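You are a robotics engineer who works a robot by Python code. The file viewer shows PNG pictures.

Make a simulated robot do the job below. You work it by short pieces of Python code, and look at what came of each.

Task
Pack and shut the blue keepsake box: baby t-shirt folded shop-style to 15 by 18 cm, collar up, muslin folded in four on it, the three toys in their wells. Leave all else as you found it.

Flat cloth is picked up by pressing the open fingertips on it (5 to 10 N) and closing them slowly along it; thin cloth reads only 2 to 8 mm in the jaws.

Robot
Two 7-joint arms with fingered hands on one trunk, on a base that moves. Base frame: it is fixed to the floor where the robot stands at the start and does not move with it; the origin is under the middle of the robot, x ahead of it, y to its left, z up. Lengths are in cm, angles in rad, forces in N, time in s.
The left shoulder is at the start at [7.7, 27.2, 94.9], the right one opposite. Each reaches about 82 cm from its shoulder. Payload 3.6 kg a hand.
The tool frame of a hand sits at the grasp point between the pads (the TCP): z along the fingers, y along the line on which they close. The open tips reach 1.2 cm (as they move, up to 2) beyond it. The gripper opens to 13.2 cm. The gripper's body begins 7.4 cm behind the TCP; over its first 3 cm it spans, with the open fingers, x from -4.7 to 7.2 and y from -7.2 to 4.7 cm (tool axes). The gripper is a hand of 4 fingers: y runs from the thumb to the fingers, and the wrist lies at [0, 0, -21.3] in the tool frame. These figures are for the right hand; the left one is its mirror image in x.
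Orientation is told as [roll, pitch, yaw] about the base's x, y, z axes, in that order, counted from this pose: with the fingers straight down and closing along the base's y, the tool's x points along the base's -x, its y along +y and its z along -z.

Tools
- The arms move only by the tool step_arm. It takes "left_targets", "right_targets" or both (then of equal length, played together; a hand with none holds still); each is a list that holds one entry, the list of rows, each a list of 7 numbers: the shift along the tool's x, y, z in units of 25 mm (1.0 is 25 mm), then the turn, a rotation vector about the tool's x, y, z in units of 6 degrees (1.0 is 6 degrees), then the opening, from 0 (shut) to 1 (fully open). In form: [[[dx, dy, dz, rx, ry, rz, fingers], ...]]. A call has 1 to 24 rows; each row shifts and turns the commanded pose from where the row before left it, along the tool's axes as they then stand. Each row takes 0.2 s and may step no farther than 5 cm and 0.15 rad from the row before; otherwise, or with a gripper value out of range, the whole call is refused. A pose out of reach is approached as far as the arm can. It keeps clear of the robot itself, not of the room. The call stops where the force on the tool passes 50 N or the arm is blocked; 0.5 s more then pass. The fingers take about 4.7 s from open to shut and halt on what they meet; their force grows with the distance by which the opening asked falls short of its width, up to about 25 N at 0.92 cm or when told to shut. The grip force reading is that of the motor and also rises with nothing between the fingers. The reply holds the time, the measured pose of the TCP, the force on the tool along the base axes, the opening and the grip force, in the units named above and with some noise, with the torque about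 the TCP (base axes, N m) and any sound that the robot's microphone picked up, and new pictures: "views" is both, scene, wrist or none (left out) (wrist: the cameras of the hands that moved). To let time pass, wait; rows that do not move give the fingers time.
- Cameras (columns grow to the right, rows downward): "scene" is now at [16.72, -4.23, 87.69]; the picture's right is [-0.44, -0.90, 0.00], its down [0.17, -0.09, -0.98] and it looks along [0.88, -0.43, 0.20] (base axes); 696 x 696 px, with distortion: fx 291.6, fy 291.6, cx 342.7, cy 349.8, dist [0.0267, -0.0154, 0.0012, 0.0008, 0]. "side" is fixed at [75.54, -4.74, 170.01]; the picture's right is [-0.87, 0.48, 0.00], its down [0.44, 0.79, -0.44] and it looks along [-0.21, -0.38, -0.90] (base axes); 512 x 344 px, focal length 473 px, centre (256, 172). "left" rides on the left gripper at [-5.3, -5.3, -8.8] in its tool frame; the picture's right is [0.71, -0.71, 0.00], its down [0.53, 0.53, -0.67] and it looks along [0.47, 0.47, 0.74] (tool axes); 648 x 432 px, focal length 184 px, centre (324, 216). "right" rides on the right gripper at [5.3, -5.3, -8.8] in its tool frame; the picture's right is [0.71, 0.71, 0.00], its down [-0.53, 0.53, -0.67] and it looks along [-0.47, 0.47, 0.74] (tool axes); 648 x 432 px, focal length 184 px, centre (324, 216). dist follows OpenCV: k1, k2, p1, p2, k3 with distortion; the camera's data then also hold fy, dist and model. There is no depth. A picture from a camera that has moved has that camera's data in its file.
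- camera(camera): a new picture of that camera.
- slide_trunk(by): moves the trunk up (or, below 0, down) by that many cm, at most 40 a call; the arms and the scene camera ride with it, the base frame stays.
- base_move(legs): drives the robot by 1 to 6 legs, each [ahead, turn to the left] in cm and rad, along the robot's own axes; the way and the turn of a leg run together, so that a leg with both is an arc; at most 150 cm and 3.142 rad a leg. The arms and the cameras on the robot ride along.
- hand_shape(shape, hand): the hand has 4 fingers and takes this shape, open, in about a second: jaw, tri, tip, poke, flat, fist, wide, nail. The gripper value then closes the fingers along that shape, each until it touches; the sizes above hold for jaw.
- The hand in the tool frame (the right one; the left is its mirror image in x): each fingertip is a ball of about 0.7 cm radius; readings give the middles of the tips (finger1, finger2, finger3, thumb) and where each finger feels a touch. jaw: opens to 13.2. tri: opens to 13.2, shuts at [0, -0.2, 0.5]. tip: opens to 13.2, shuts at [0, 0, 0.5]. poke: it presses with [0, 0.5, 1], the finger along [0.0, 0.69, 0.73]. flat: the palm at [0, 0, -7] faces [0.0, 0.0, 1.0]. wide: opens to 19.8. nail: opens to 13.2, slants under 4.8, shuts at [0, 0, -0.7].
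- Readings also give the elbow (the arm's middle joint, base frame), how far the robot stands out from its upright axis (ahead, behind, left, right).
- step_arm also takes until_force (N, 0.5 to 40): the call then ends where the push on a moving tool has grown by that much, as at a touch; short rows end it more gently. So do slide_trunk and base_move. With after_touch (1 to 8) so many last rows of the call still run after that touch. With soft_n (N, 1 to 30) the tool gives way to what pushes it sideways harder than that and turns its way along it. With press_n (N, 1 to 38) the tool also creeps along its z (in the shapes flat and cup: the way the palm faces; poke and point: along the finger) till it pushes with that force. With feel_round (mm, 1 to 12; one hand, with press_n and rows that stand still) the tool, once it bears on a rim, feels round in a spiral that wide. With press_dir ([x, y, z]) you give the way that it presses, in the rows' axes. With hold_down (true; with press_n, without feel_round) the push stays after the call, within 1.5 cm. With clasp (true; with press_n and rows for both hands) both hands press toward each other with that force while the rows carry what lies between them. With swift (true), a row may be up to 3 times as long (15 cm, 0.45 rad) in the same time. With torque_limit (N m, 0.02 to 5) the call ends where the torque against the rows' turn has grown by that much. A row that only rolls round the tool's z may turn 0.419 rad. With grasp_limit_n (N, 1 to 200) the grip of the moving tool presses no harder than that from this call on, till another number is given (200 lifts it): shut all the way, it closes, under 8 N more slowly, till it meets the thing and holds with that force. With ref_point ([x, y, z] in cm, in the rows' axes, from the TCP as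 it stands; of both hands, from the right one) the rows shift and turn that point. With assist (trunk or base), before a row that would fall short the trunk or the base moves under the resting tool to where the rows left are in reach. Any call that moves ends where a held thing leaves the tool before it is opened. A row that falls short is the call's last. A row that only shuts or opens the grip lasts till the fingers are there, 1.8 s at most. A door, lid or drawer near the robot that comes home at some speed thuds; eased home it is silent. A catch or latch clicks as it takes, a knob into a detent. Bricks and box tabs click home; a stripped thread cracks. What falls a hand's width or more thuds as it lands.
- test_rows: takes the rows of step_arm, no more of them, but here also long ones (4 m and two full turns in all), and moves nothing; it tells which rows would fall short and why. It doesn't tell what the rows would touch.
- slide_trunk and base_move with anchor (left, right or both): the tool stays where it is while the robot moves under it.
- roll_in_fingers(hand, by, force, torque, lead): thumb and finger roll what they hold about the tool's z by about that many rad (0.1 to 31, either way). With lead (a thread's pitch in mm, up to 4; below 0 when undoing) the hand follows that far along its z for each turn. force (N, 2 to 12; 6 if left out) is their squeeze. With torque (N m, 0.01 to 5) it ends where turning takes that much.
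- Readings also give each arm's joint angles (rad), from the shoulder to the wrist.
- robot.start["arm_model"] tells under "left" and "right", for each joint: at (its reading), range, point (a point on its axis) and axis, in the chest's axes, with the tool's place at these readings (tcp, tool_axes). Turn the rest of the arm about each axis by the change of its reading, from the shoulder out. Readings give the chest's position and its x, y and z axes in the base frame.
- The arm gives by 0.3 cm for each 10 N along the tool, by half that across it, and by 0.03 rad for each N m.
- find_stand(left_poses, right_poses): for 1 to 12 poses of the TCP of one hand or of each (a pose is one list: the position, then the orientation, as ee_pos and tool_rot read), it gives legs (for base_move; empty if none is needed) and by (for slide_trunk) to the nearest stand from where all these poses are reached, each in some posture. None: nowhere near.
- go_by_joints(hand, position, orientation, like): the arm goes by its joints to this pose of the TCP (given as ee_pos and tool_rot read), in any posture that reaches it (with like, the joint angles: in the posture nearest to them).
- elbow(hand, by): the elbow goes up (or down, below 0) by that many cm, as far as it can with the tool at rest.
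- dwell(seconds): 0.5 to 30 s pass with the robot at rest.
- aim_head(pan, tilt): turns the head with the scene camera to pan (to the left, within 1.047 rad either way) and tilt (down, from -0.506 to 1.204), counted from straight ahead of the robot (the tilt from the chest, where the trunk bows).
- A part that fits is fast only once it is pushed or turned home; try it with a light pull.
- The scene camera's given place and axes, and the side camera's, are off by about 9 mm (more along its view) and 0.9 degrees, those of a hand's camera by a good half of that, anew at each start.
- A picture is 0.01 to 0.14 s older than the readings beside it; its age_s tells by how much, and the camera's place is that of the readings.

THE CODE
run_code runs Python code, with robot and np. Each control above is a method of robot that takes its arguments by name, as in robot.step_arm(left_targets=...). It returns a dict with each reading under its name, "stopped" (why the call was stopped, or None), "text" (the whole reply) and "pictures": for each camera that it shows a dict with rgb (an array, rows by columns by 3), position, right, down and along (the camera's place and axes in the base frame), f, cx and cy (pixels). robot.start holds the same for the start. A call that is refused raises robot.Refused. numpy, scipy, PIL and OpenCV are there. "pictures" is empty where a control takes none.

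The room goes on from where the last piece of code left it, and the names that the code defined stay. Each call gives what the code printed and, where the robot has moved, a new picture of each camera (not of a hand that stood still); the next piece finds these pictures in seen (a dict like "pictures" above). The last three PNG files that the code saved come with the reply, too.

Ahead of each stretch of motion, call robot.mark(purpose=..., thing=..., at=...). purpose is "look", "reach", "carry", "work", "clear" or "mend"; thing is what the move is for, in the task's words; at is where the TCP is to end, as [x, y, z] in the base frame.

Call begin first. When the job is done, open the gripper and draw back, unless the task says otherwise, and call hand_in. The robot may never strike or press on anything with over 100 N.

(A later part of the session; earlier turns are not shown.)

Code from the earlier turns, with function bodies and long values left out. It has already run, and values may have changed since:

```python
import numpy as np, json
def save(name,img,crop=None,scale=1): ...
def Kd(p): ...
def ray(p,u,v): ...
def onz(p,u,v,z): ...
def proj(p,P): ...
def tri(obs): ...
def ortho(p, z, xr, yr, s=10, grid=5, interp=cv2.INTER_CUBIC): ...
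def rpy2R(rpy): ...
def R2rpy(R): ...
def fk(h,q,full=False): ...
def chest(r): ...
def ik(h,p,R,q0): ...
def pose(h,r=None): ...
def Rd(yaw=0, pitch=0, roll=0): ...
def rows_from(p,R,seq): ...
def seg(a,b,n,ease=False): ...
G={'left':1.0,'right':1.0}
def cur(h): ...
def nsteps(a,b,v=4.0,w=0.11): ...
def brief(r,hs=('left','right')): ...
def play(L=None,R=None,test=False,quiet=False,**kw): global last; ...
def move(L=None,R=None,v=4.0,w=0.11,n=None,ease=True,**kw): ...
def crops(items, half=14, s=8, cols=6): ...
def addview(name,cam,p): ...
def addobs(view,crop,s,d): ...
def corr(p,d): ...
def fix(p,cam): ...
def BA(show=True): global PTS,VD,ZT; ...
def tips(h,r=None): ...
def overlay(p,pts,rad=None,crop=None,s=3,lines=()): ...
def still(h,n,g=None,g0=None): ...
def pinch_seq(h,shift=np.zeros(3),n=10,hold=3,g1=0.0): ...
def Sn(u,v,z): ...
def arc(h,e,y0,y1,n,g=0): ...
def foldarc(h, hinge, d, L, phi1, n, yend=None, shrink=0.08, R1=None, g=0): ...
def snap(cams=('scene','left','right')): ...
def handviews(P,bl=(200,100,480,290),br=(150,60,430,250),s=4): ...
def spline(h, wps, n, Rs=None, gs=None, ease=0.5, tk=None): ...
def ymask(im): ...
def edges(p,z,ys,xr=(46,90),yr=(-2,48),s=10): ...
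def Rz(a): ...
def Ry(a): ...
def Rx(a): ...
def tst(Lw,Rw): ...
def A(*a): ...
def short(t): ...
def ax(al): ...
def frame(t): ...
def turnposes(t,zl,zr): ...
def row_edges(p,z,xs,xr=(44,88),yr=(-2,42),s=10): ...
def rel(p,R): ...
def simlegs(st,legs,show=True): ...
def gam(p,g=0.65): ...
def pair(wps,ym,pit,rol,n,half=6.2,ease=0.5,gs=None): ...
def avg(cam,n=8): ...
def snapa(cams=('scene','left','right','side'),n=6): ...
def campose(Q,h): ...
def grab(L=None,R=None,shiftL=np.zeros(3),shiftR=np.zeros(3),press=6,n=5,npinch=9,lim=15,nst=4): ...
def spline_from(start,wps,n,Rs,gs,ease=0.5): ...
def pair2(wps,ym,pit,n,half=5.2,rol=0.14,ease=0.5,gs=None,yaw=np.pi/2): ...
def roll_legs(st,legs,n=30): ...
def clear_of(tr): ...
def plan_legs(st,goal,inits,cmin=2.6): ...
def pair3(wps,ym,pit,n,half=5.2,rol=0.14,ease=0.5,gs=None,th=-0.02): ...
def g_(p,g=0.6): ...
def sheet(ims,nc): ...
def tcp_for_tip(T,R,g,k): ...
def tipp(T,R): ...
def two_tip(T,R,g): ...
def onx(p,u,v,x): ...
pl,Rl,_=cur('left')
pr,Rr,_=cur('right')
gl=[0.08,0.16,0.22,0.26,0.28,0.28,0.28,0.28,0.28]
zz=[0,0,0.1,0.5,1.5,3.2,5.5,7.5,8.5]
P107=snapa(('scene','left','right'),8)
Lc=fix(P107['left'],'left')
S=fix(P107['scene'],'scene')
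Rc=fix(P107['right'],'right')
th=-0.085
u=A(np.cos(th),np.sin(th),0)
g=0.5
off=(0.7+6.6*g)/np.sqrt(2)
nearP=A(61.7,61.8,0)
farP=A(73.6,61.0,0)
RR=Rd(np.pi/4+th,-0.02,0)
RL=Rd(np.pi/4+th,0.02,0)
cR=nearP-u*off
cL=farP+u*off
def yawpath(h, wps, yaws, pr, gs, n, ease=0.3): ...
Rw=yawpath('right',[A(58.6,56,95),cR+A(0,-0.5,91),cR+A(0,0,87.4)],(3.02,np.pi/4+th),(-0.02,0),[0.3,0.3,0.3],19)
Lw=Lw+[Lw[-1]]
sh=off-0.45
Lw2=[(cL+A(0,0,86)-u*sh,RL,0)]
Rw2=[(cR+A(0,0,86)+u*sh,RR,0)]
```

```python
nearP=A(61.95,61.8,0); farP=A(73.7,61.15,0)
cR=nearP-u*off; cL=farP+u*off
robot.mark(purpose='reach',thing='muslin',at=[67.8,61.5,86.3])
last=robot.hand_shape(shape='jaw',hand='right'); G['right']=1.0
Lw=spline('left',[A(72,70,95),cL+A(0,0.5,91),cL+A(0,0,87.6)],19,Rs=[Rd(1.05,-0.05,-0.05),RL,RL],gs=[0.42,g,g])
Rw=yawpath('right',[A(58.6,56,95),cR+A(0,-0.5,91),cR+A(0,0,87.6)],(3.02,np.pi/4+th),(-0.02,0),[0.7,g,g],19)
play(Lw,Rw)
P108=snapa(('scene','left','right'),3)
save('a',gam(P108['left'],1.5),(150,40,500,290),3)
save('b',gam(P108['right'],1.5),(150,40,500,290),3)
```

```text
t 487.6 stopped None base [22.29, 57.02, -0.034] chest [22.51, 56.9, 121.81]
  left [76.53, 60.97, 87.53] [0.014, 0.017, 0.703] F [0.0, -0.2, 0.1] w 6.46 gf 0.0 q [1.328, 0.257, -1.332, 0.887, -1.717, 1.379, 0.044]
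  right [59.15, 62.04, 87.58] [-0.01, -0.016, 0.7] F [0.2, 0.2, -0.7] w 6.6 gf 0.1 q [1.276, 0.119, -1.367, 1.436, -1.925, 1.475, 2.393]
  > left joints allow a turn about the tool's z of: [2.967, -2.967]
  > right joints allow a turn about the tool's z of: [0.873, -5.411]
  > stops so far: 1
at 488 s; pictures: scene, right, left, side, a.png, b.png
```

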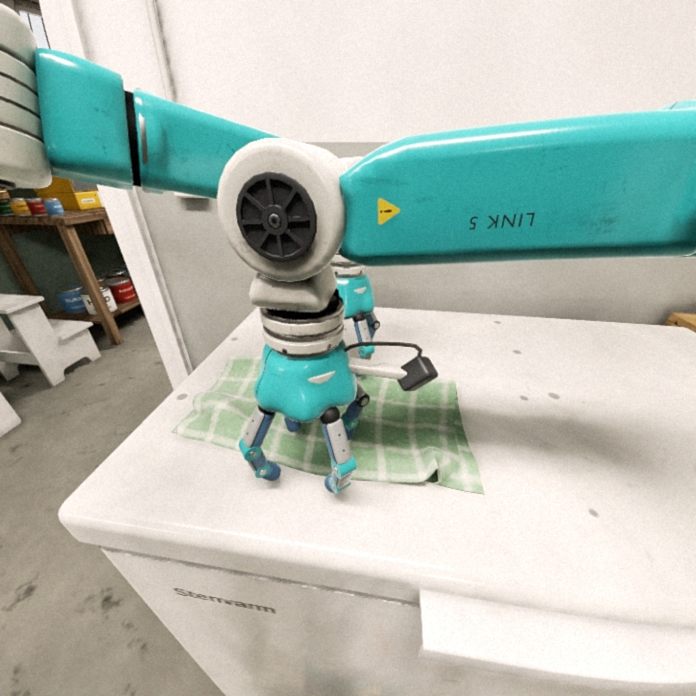

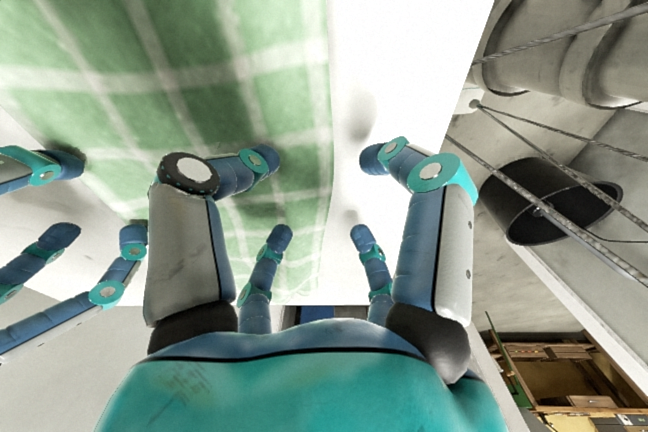

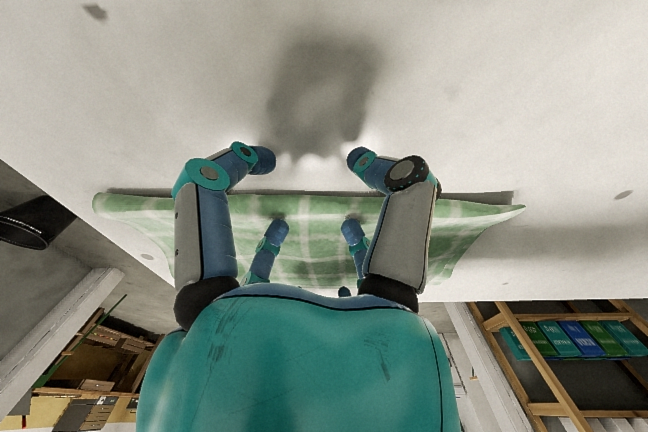

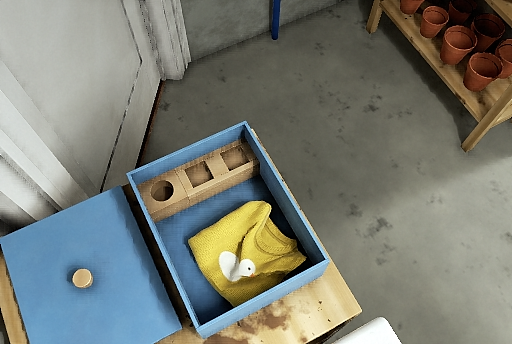

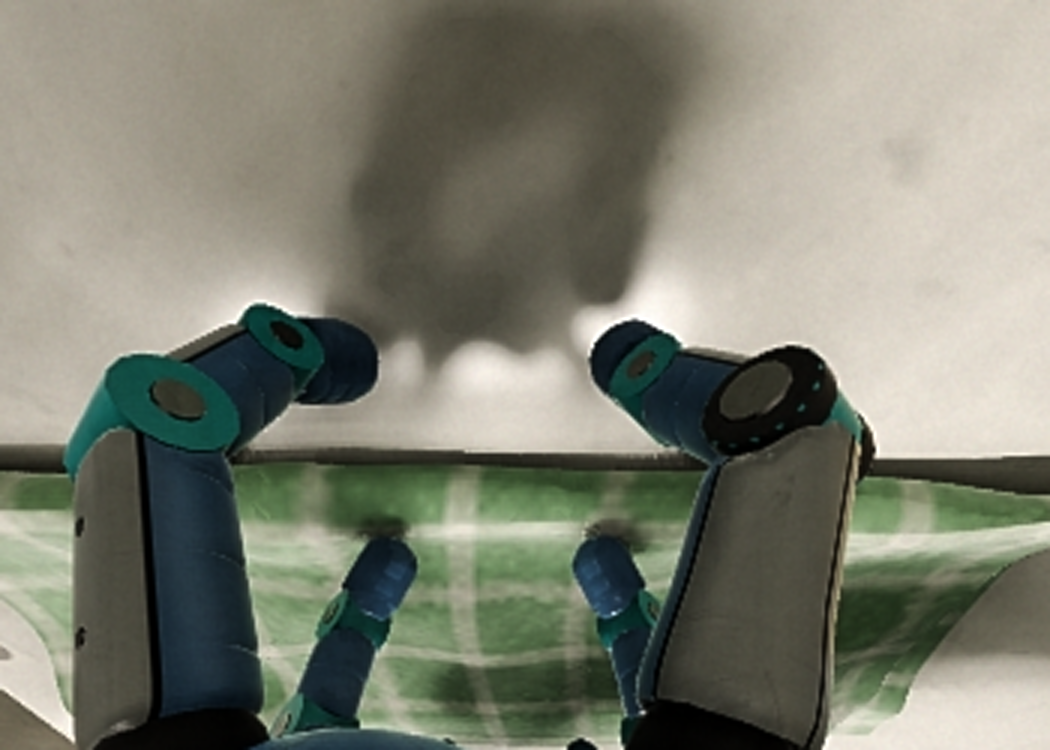

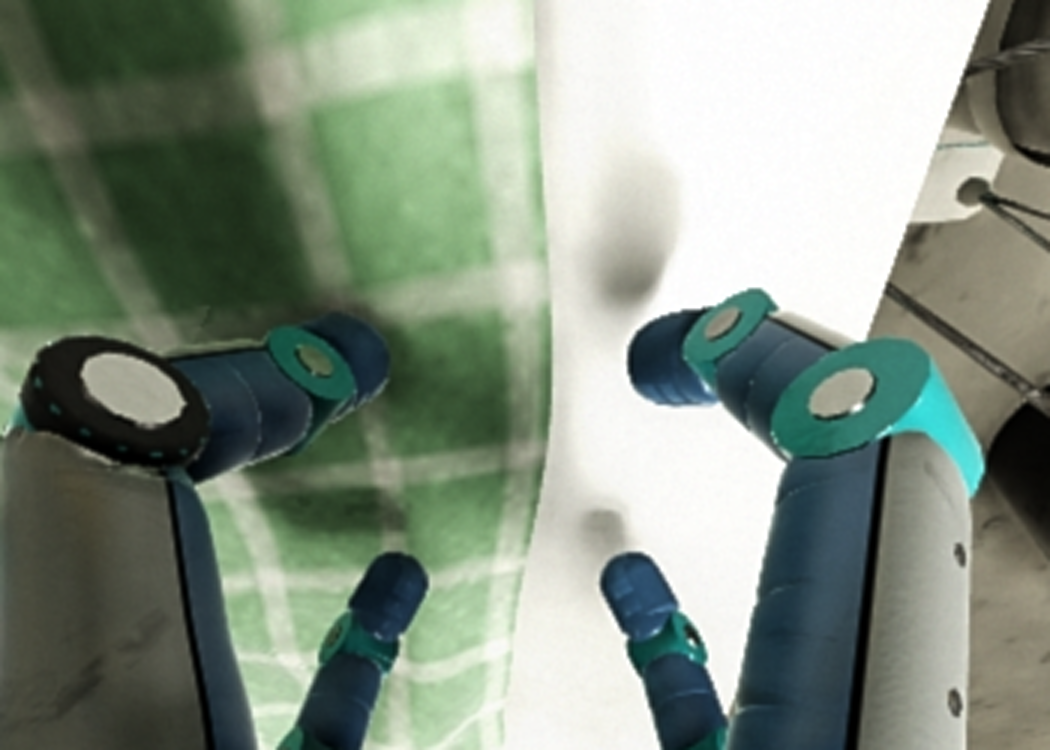

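```python
RR=Rd(np.pi/4+th,0.0,0); RL=Rd(np.pi/4+th,0.01,0)
grab(L=(cL+A(0,0,86.5),RL,g),R=(cR+A(0,0,86.3),RR,g),shiftL=-u*2.1,shiftR=u*2.1,press=8,n=3,npinch=14,lim=18,nst=4)
P109=snapa(('scene','left','right'),3)
save('a',gam(P109['left'],1.3),(150,40,500,290),3)
save('b',gam(P109['right'],1.3),(150,40,500,290),3)
save('c',gam(P109['scene'],1.3),(150,320,510,520),3.2)
```

```text
t 489.6 stopped None base [22.29, 57.02, -0.034] chest [22.39, 56.87, 121.84]
  left [76.5, 60.88, 86.21] [0.007, 0.01, 0.702] F [0.7, -0.7, 6.6] w 6.48 gf 0.1 q [1.311, 0.236, -1.342, 0.853, -1.73, 1.349, 0.031]
  right [59.16, 62.1, 86.06] [-0.009, -0.009, 0.702] F [-0.6, -0.9, 8.7] w 6.62 gf 0.1 q [1.257, 0.099, -1.384, 1.391, -1.934, 1.45, 2.368]
  > left_mean force: [0.42, -0.33, 4.17]
  > left_touch: [[-4.02, -0.43, 1.3], -, -, -]
  > right_mean force: [-0.24, -0.36, 5.56]
  > left joints allow a turn about the tool's z of: [2.967, -2.967]
  > right joints allow a turn about the tool's z of: [0.873, -5.411]
  > stops so far: 1
t 491.5 stopped stopped in row 7 (left hand): the held thing left the tool; the commanded pose is now the measured one base [22.29, 57.02, -0.034] chest [22.49, 56.91, 121.83]
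  left [75.72, 60.9, 85.87] [0.0, 0.007, 0.702] F [0.2, -0.4, 1.5] w 2.6 gf 18.2 q [1.299, 0.267, -1.351, 0.935, -1.745, 1.339, 0.084]
  right [59.99, 62.13, 85.83] [-0.005, -0.005, 0.701] F [0.1, 0.5, -0.8] w 2.92 gf 15.6 q [1.258, 0.094, -1.381, 1.354, -1.927, 1.443, 2.339]
  > left joints allow a turn about the tool's z of: [2.967, -2.967]
  > right joints allow a turn about the tool's z of: [0.698, -5.411]
  > stops so far: 1
  > stopped in row 7 (left hand): the held thing left the tool; the commanded pose is now the measured one
[[-0.84, 0.0, -0.09], [-0.04, 0.85, -0.08], [0.89, -0.06, 0.02], [0.0, -0.67, -0.18]] [[0.79, 0.0, -0.15], [-0.03, 0.91, -0.18], [-0.98, -0.04, -0.06], [-0.06, -1.09, -0.1]]
at 492 s; pictures: scene, right, left, side, a.png, b.png, c.png
```

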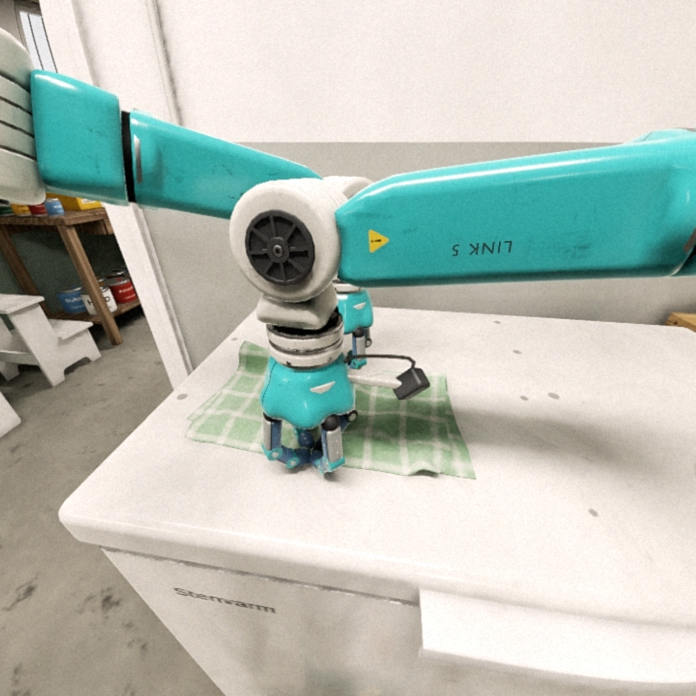

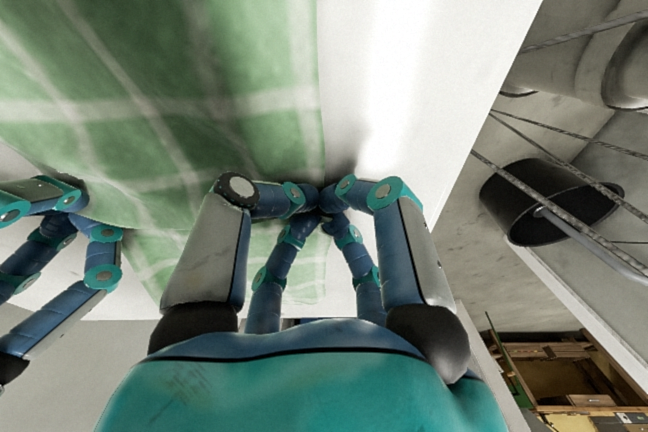

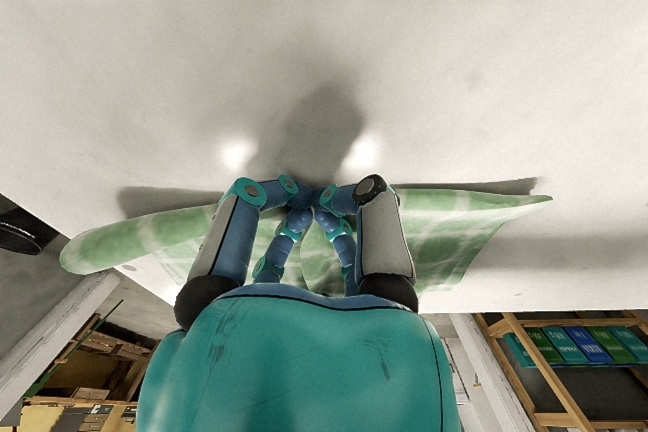

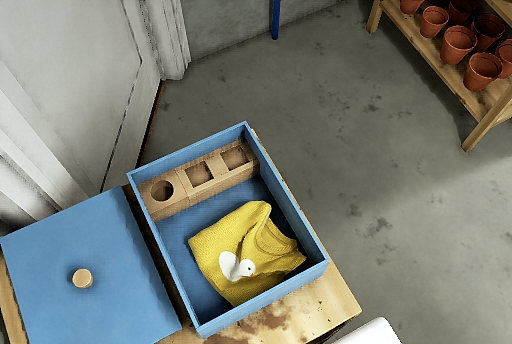

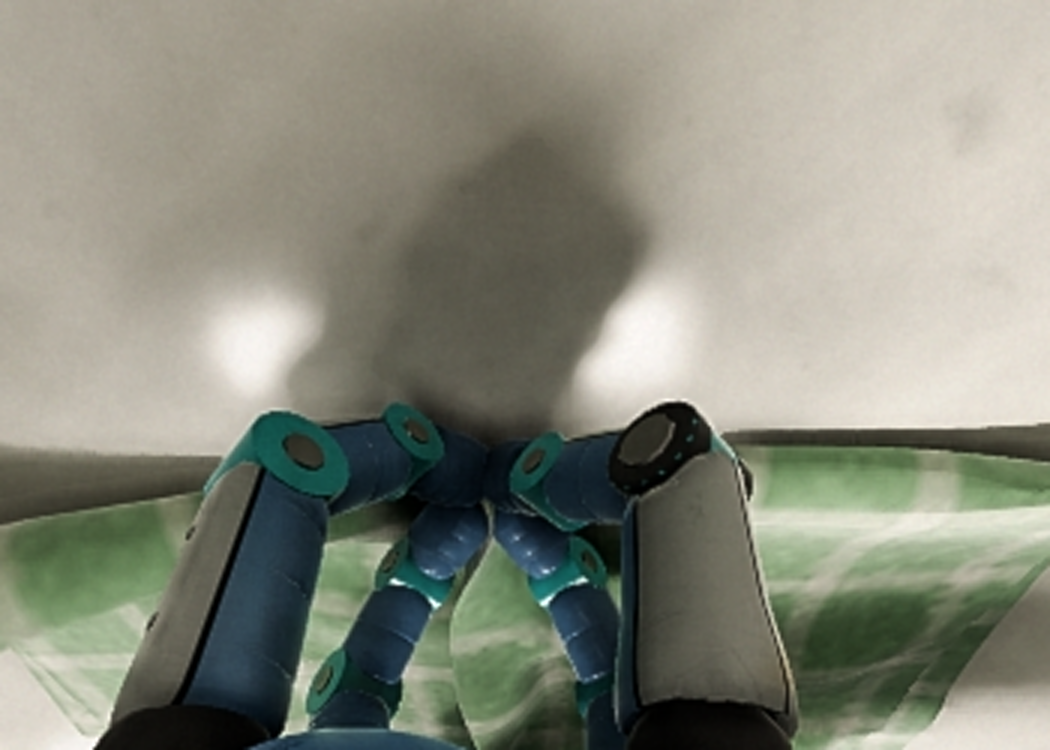

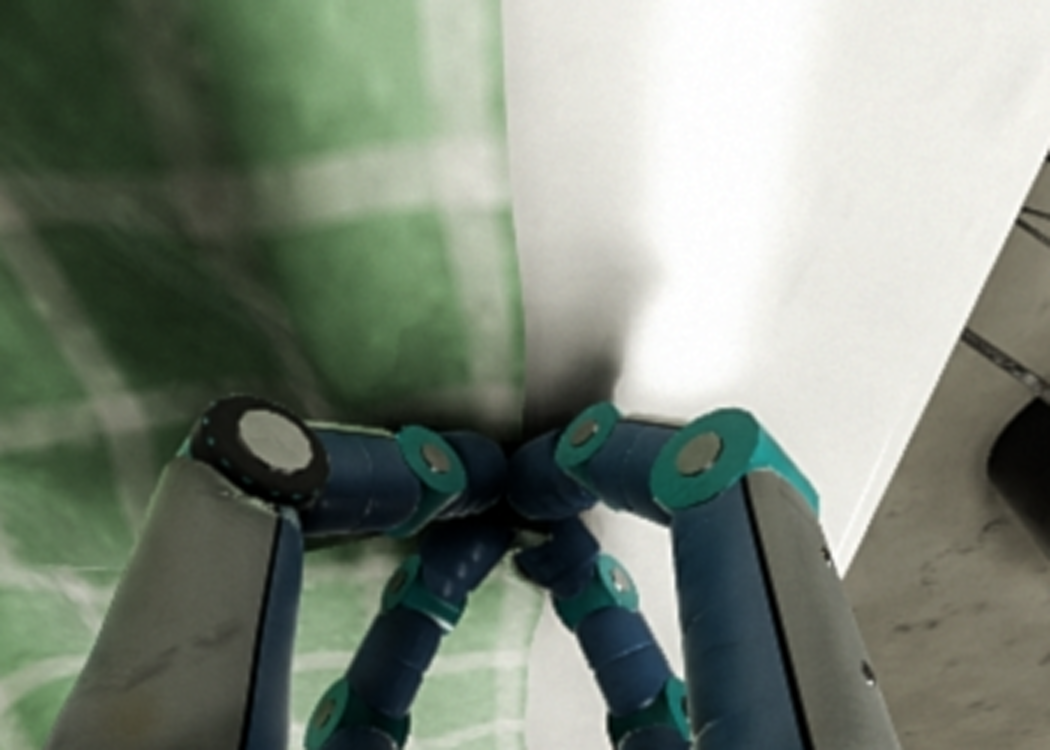

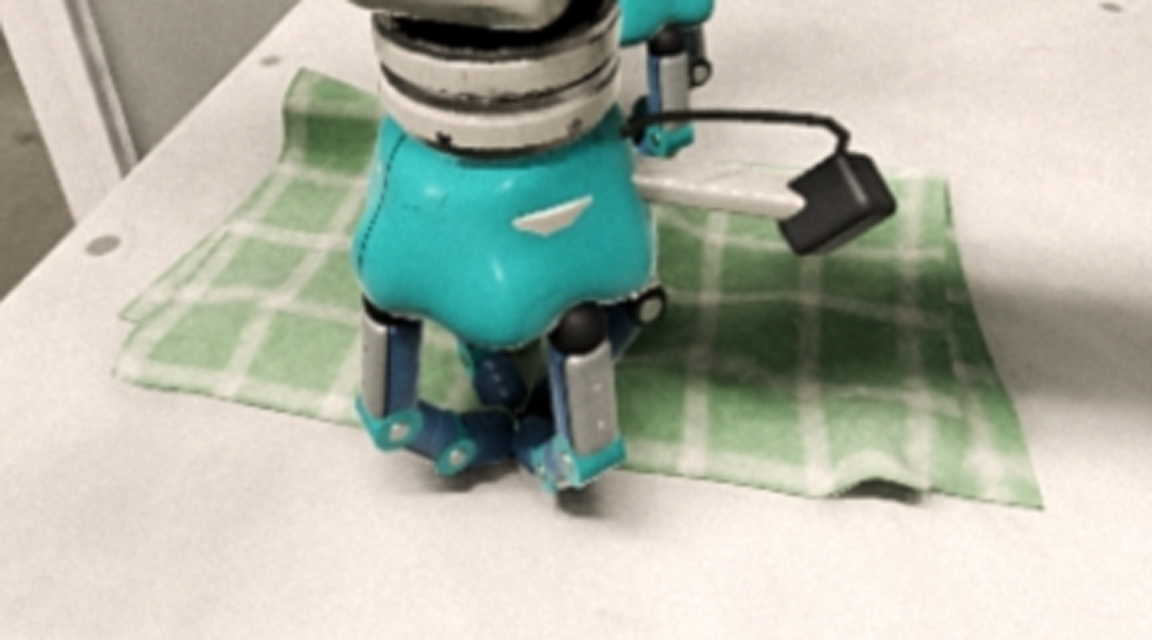

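```python
G['left']=0;G['right']=0
play(still('left',4),still('right',4),press_n=3,grasp_limit_n=18)
print(last['left_fingertips'],last['right_fingertips'])
robot.mark(purpose='work',thing='muslin',at=[67.8,61.5,90])
pl,Rl,_=cur('left');pr,Rr,_=cur('right')
move(L=(A(pl[0]-0.3,pl[1],90),Rl,0),R=(A(pr[0]+0.3,pr[1],90),Rr,0),n=5)
print(last['left_fingertips'],last['right_fingertips'])
P110=snapa(('scene','left','right'),3)
save('a',gam(P110['left'],1.3),(150,40,500,290),3)
save('b',gam(P110['right'],1.3),(150,40,500,290),3)
save('c',gam(P110['scene'],1.3),(150,320,510,520),3.2)
```

```text
t 496.6 stopped None base [22.29, 57.02, -0.034] chest [22.47, 56.9, 121.84]
  left [75.73, 60.88, 86.71] [0.0, 0.007, 0.702] F [-0.3, -0.8, 3.8] w 0.0 gf 18.3 q [1.309, 0.278, -1.346, 0.953, -1.738, 1.353, 0.089]
  right [60.01, 62.16, 85.75] [-0.005, -0.007, 0.702] F [0.5, 0.3, 2.9] w 1.78 gf 17.9 q [1.257, 0.093, -1.382, 1.353, -1.929, 1.44, 2.337]
  > left_mean force: [-0.61, -0.63, 4.75]
  > right_mean force: [0.4, -0.05, 3.11]
  > left joints allow a turn about the tool's z of: [2.967, -2.967]
  > right joints allow a turn about the tool's z of: [0.698, -5.236]
  > stops so far: 1
[[-0.54, -0.01, 0.97], [-0.03, 0.68, 0.72], [0.82, 0.0, 0.64], [-0.02, -0.21, 0.61]] [[0.68, -0.06, 0.16], [0.04, 0.85, 0.13], [-0.97, 0.01, 0.12], [0.0, -0.95, 0.21]]
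t 498.1 stopped None base [22.29, 57.02, -0.034] chest [22.53, 56.91, 121.84]
  left [75.49, 60.87, 89.96] [0.0, 0.009, 0.704] F [0.0, -0.2, -0.2] w 0.0 gf 18.2 q [1.351, 0.326, -1.326, 1.042, -1.714, 1.403, 0.136]
  right [60.37, 62.13, 89.8] [-0.003, -0.005, 0.7] F [0.2, -0.1, -1.0] w 1.76 gf 18.2 q [1.316, 0.124, -1.326, 1.408, -1.874, 1.506, 2.356]
  > left joints allow a turn about the tool's z of: [3.142, -2.967]
  > right joints allow a turn about the tool's z of: [0.698, -5.411]
  > stops so far: 1
[[-0.54, -0.01, 0.97], [-0.03, 0.66, 0.71], [0.82, 0.0, 0.64], [0.02, -0.2, 0.66]] [[0.68, -0.06, 0.16], [0.04, 0.85, 0.13], [-0.97, 0.01, 0.12], [0.0, -0.95, 0.21]]
at 498 s; pictures: scene, right, left, side, a.png, b.png, c.png
```

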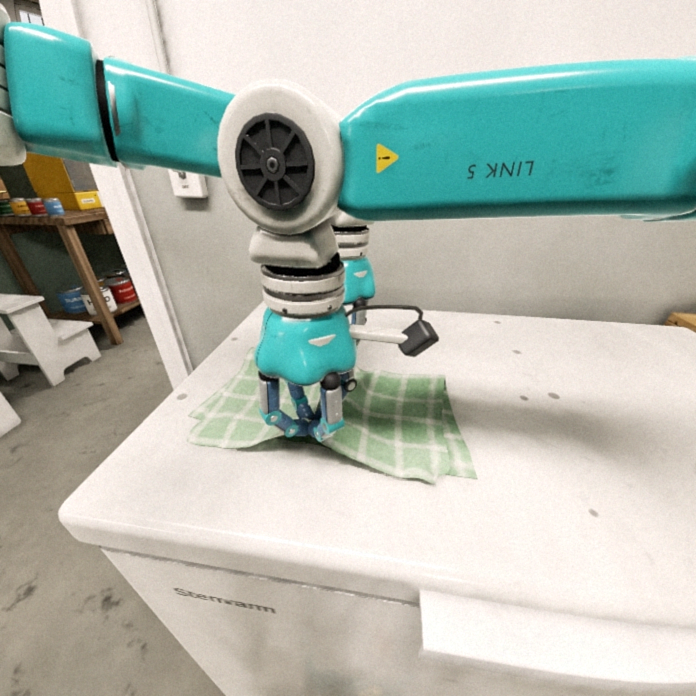

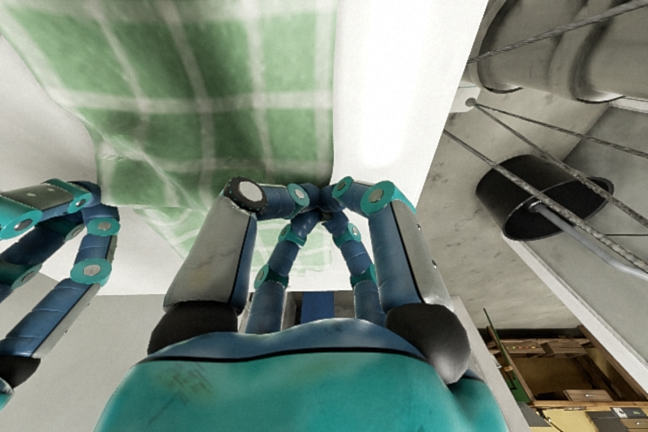

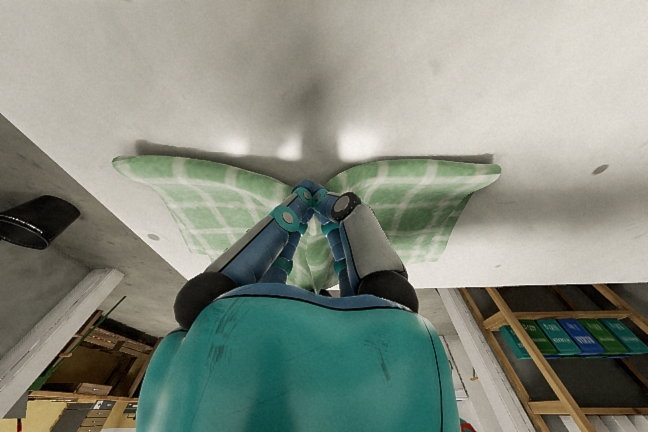

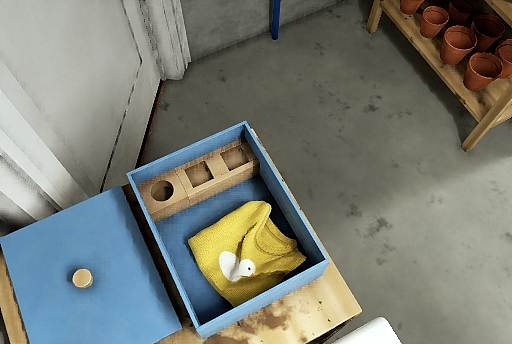

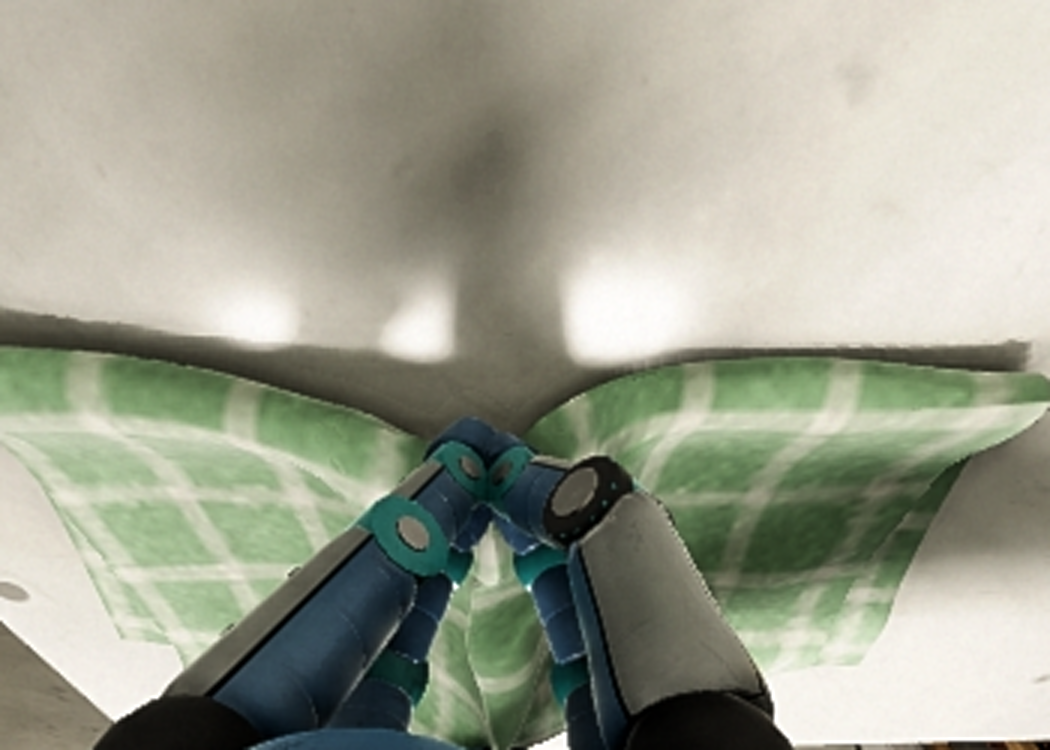

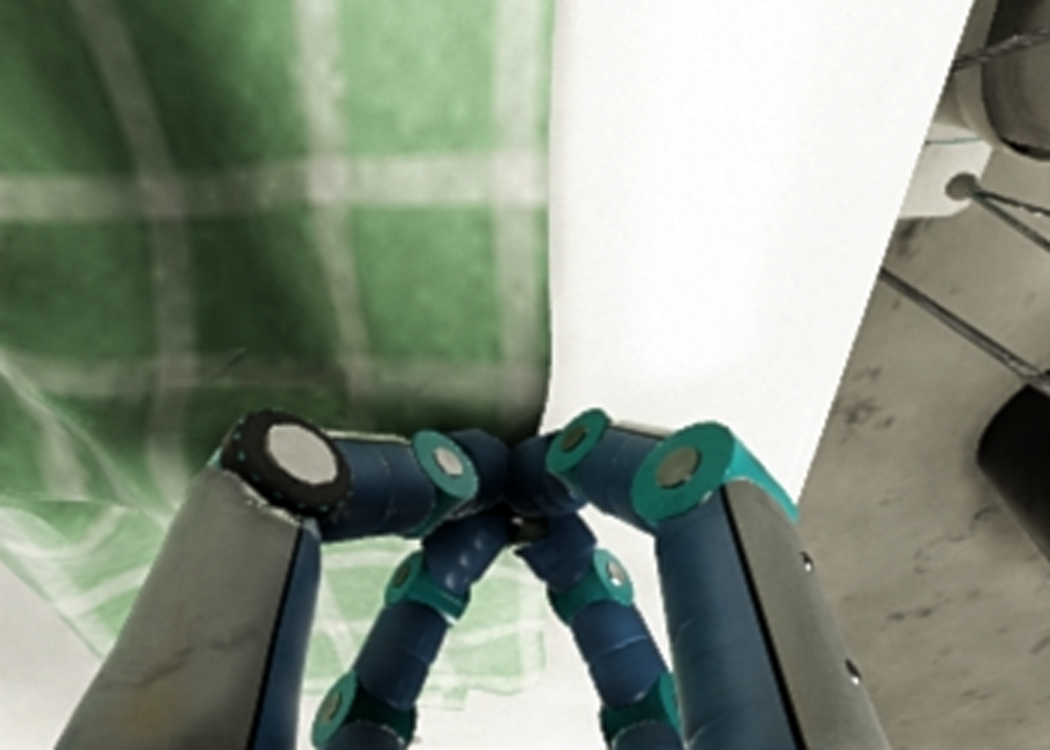

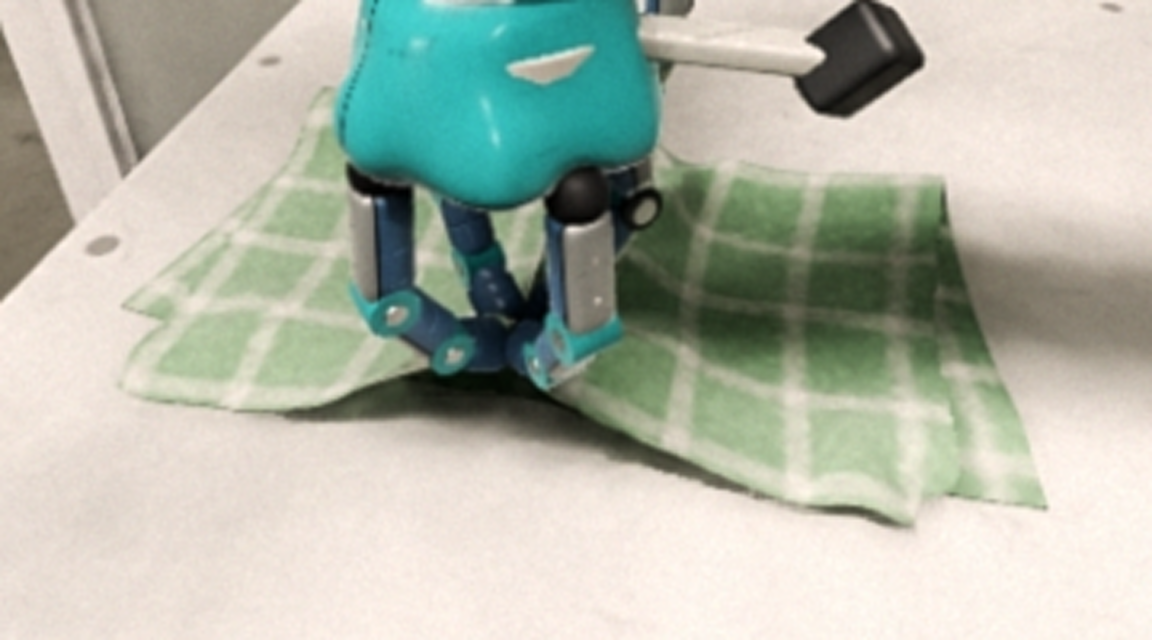

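```python
S=fix(P110['scene'],'scene')
print('bottom edge',[onz(S,u_,v_,85.2).round(1) for u_,v_ in [(188,416),(240,450),(300,447),(340,459),(477,478)]])
robot.mark(purpose='mend',thing='muslin',at=[61.5,62,86.5])
pl,Rl,_=cur('left');pr,Rr,_=cur('right')
RLt=Rd(np.pi/4+th,0.1,0)
move(L=(A(75.0,60.95,88.0),RLt,0),R=(A(61.3,62.1,86.45),Rd(np.pi/4+th,0,0),0),n=6)
pl,Rl,_=cur('left');pr,Rr,_=cur('right')
gs=np.r_[np.linspace(0.1,0.56,10),0.56,0.56,0.56]; zs=[0]*10+[0.6,1.6,2.2]
play(None,[(pr+A(0,0,z),Rr,g_1) for g_1,z in zip(gs,zs)])
print(last['right_fingertips'])
P111=snapa(('scene','left','right'),3)
save('a',gam(P111['left'],1.3),(60,100,560,330),2.2)
save('b',gam(P111['right'],1.3),(50,0,500,330),2.4)
save('c',gam(P111['scene'],1.3),(150,320,510,520),3.2)
```

```text
bottom edge [array([64. , 78.4, 85.2]), array([59.9, 70.1, 85.2]), array([61. , 63.8, 85.2]), array([60. , 59.3, 85.2]), array([59.5, 45.7, 85.2])]
t 499.9 stopped None base [22.29, 57.02, -0.034] chest [22.52, 56.92, 121.84]
  left [75.0, 60.98, 87.94] [0.065, 0.07, 0.705] F [0.1, 0.0, 0.2] w 0.0 gf 18.2 q [1.332, 0.257, -1.323, 0.885, -1.663, 1.435, 0.035]
  right [61.24, 62.13, 86.42] [-0.003, -0.003, 0.702] F [0.3, 0.0, -0.7] w 1.76 gf 17.9 q [1.276, 0.091, -1.367, 1.312, -1.908, 1.443, 2.299]
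  > left joints allow a turn about the tool's z of: [2.967, -2.967]
  > right joints allow a turn about the tool's z of: [0.873, -5.236]
  > stops so far: 1
t 504.6 stopped None base [22.29, 57.02, -0.034] chest [22.53, 56.91, 121.84]
  right [61.22, 62.17, 88.68] [0.0, 0.002, 0.701] F [0.0, 0.2, -0.9] w 7.32 gf 0.1 q [1.307, 0.106, -1.335, 1.346, -1.876, 1.484, 2.311]
  > right joints allow a turn about the tool's z of: [0.698, -5.236]
  > stops so far: 1
[[4.3, -0.03, 0.64], [0.11, 4.29, 0.4], [-4.27, 0.04, 0.57], [-0.01, -4.42, 0.48]]
at 505 s; pictures: scene, right, left, side, a.png, b.png, c.png
```

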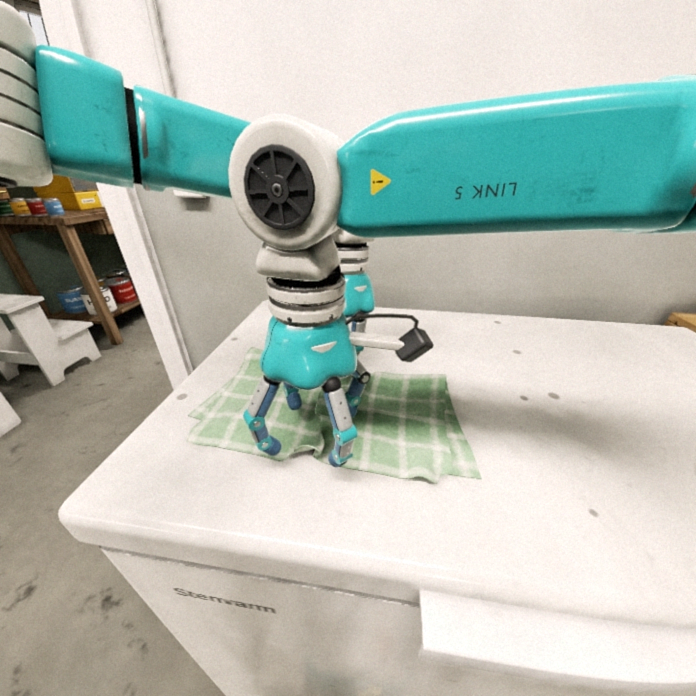

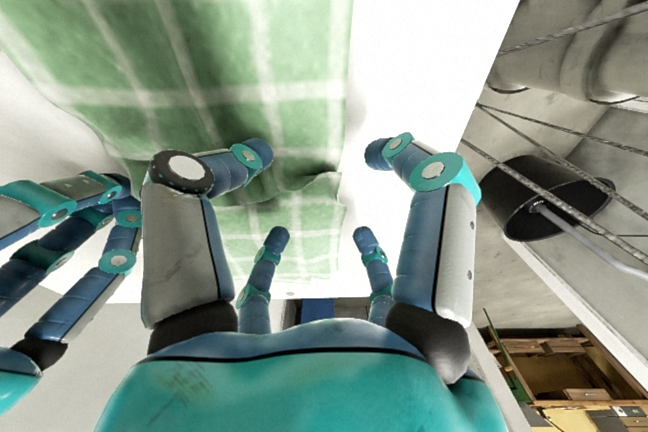

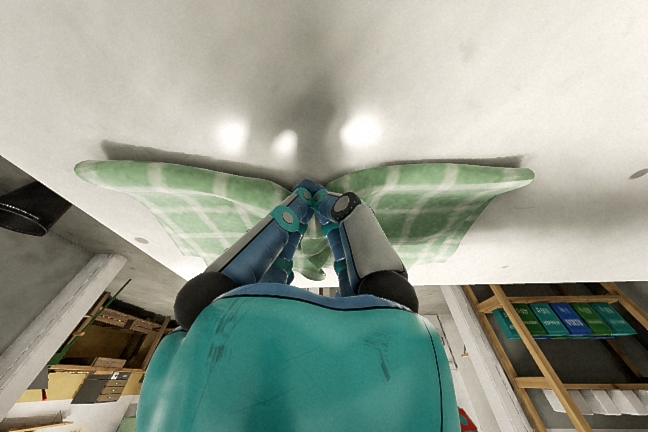

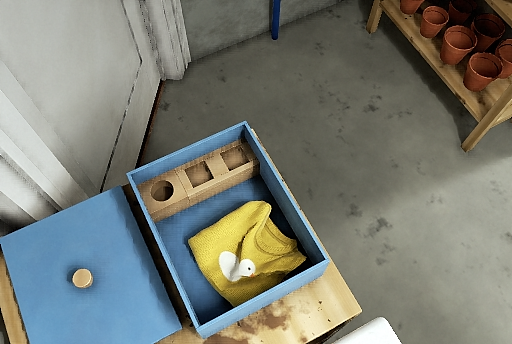

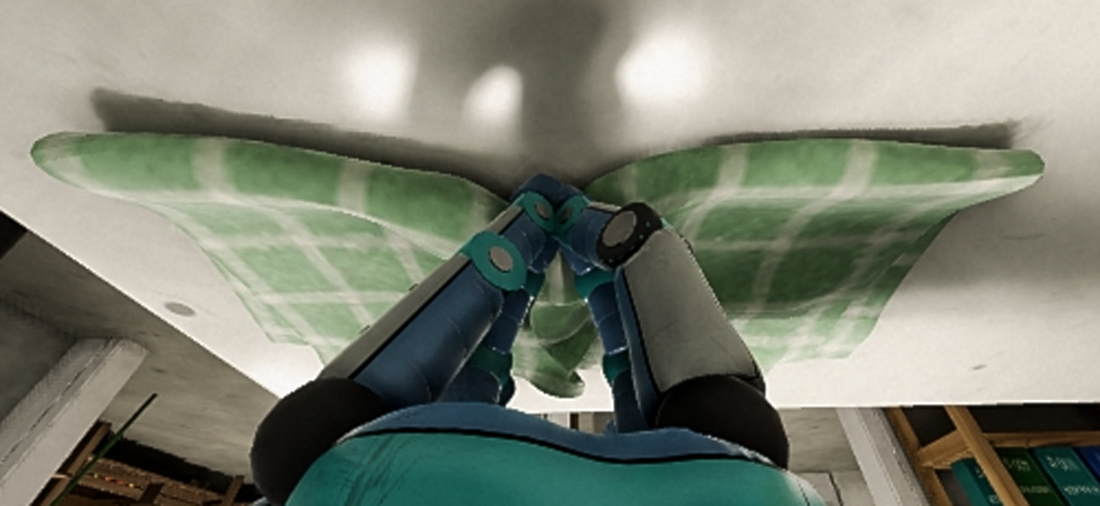

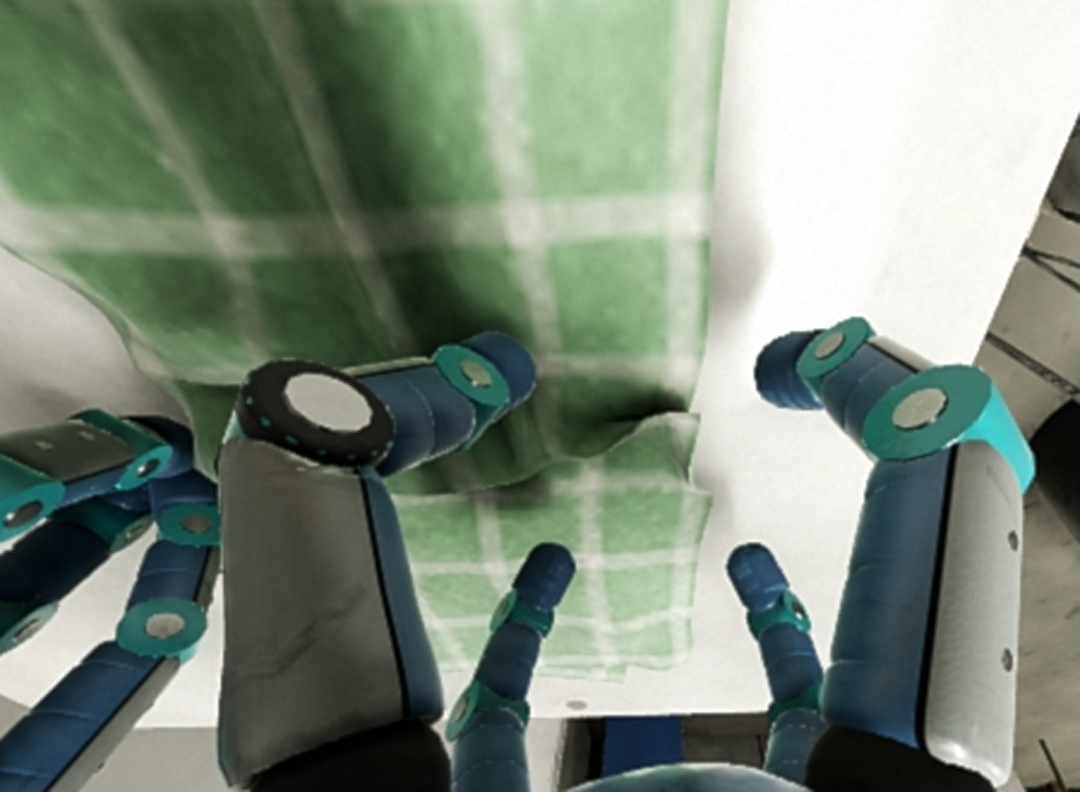

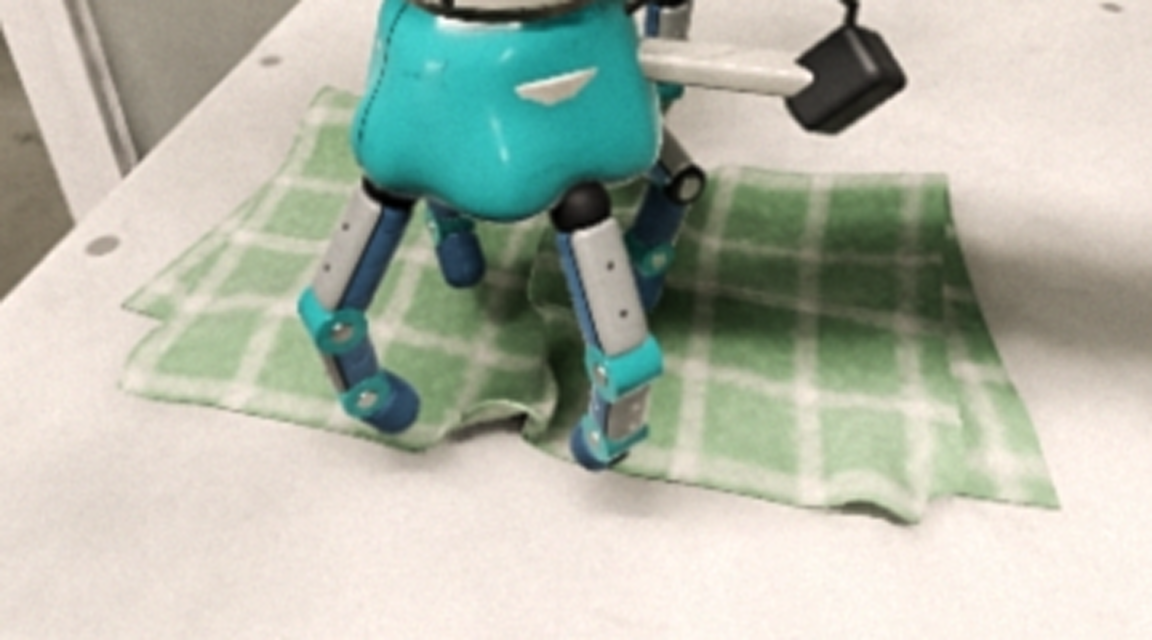

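```python
RR=Rd(np.pi/4+th,0.02,0)
pl,Rl,_=cur('left')
Lw=spline('left',[A(74.4,61.0,87.8)],6,Rs=[Rd(np.pi/4+th,0.14,0)],gs=[0])
Rw=spline('right',[A(61.7,62.1,88.2),A(61.7,62.1,86.3)],6,Rs=[RR,RR],gs=[0.3,0.3],tk=[0.7,1],ease=0)
print(short(tst(Lw,Rw)))
play(Lw,Rw)
play(None,still('right',3),press_n=3,quiet=True)
p,R,_=cur('right')
play(None,[(p,R,g_1) for g_1 in np.linspace(0.34,0.66,8)],press_n=3)
print(last['right_fingertips'])
P112=snapa(('scene','left','right'),3)
save('b',gam(P112['right'],1.3),(50,0,500,330),2.4)
save('c',gam(P112['scene'],1.3),(150,320,510,520),3.2)
```

```text
every row is in reach
t 508.4 stopped None base [22.29, 57.02, -0.034] chest [22.53, 56.91, 121.84]
  left [74.36, 60.98, 87.79] [0.091, 0.11, 0.7] F [0.2, 0.1, 0.2] w 0.0 gf 17.7 q [1.326, 0.243, -1.314, 0.852, -1.634, 1.461, 0.0]
  right [61.74, 62.02, 86.25] [0.012, 0.02, 0.701] F [0.0, 0.1, -0.9] w 3.68 gf 0.1 q [1.276, 0.082, -1.358, 1.264, -1.88, 1.447, 2.253]
  > left joints allow a turn about the tool's z of: [2.967, -2.967]
  > right joints allow a turn about the tool's z of: [1.047, -5.236]
  > stops so far: 1
t 511.8 stopped None base [22.29, 57.02, -0.034] chest [22.49, 56.91, 121.84]
  right [61.76, 62.1, 86.1] [0.009, 0.01, 0.703] F [-0.4, -0.1, 2.5] w 9.06 gf 6.6 q [1.274, 0.082, -1.361, 1.265, -1.888, 1.438, 2.257]
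  > left_mean force: [0.24, 0.12, 0.24]
  > right_mean force: [-0.91, -0.17, 2.96]
  > right joints allow a turn about the tool's z of: [1.047, -5.236]
  > stops so far: 1
[[4.98, -0.01, 0.54], [0.02, 4.97, 0.43], [-5.49, -0.01, 0.38], [-0.03, -5.5, 0.49]]
at 512 s; pictures: scene, right, left, side, b.png, c.png
```

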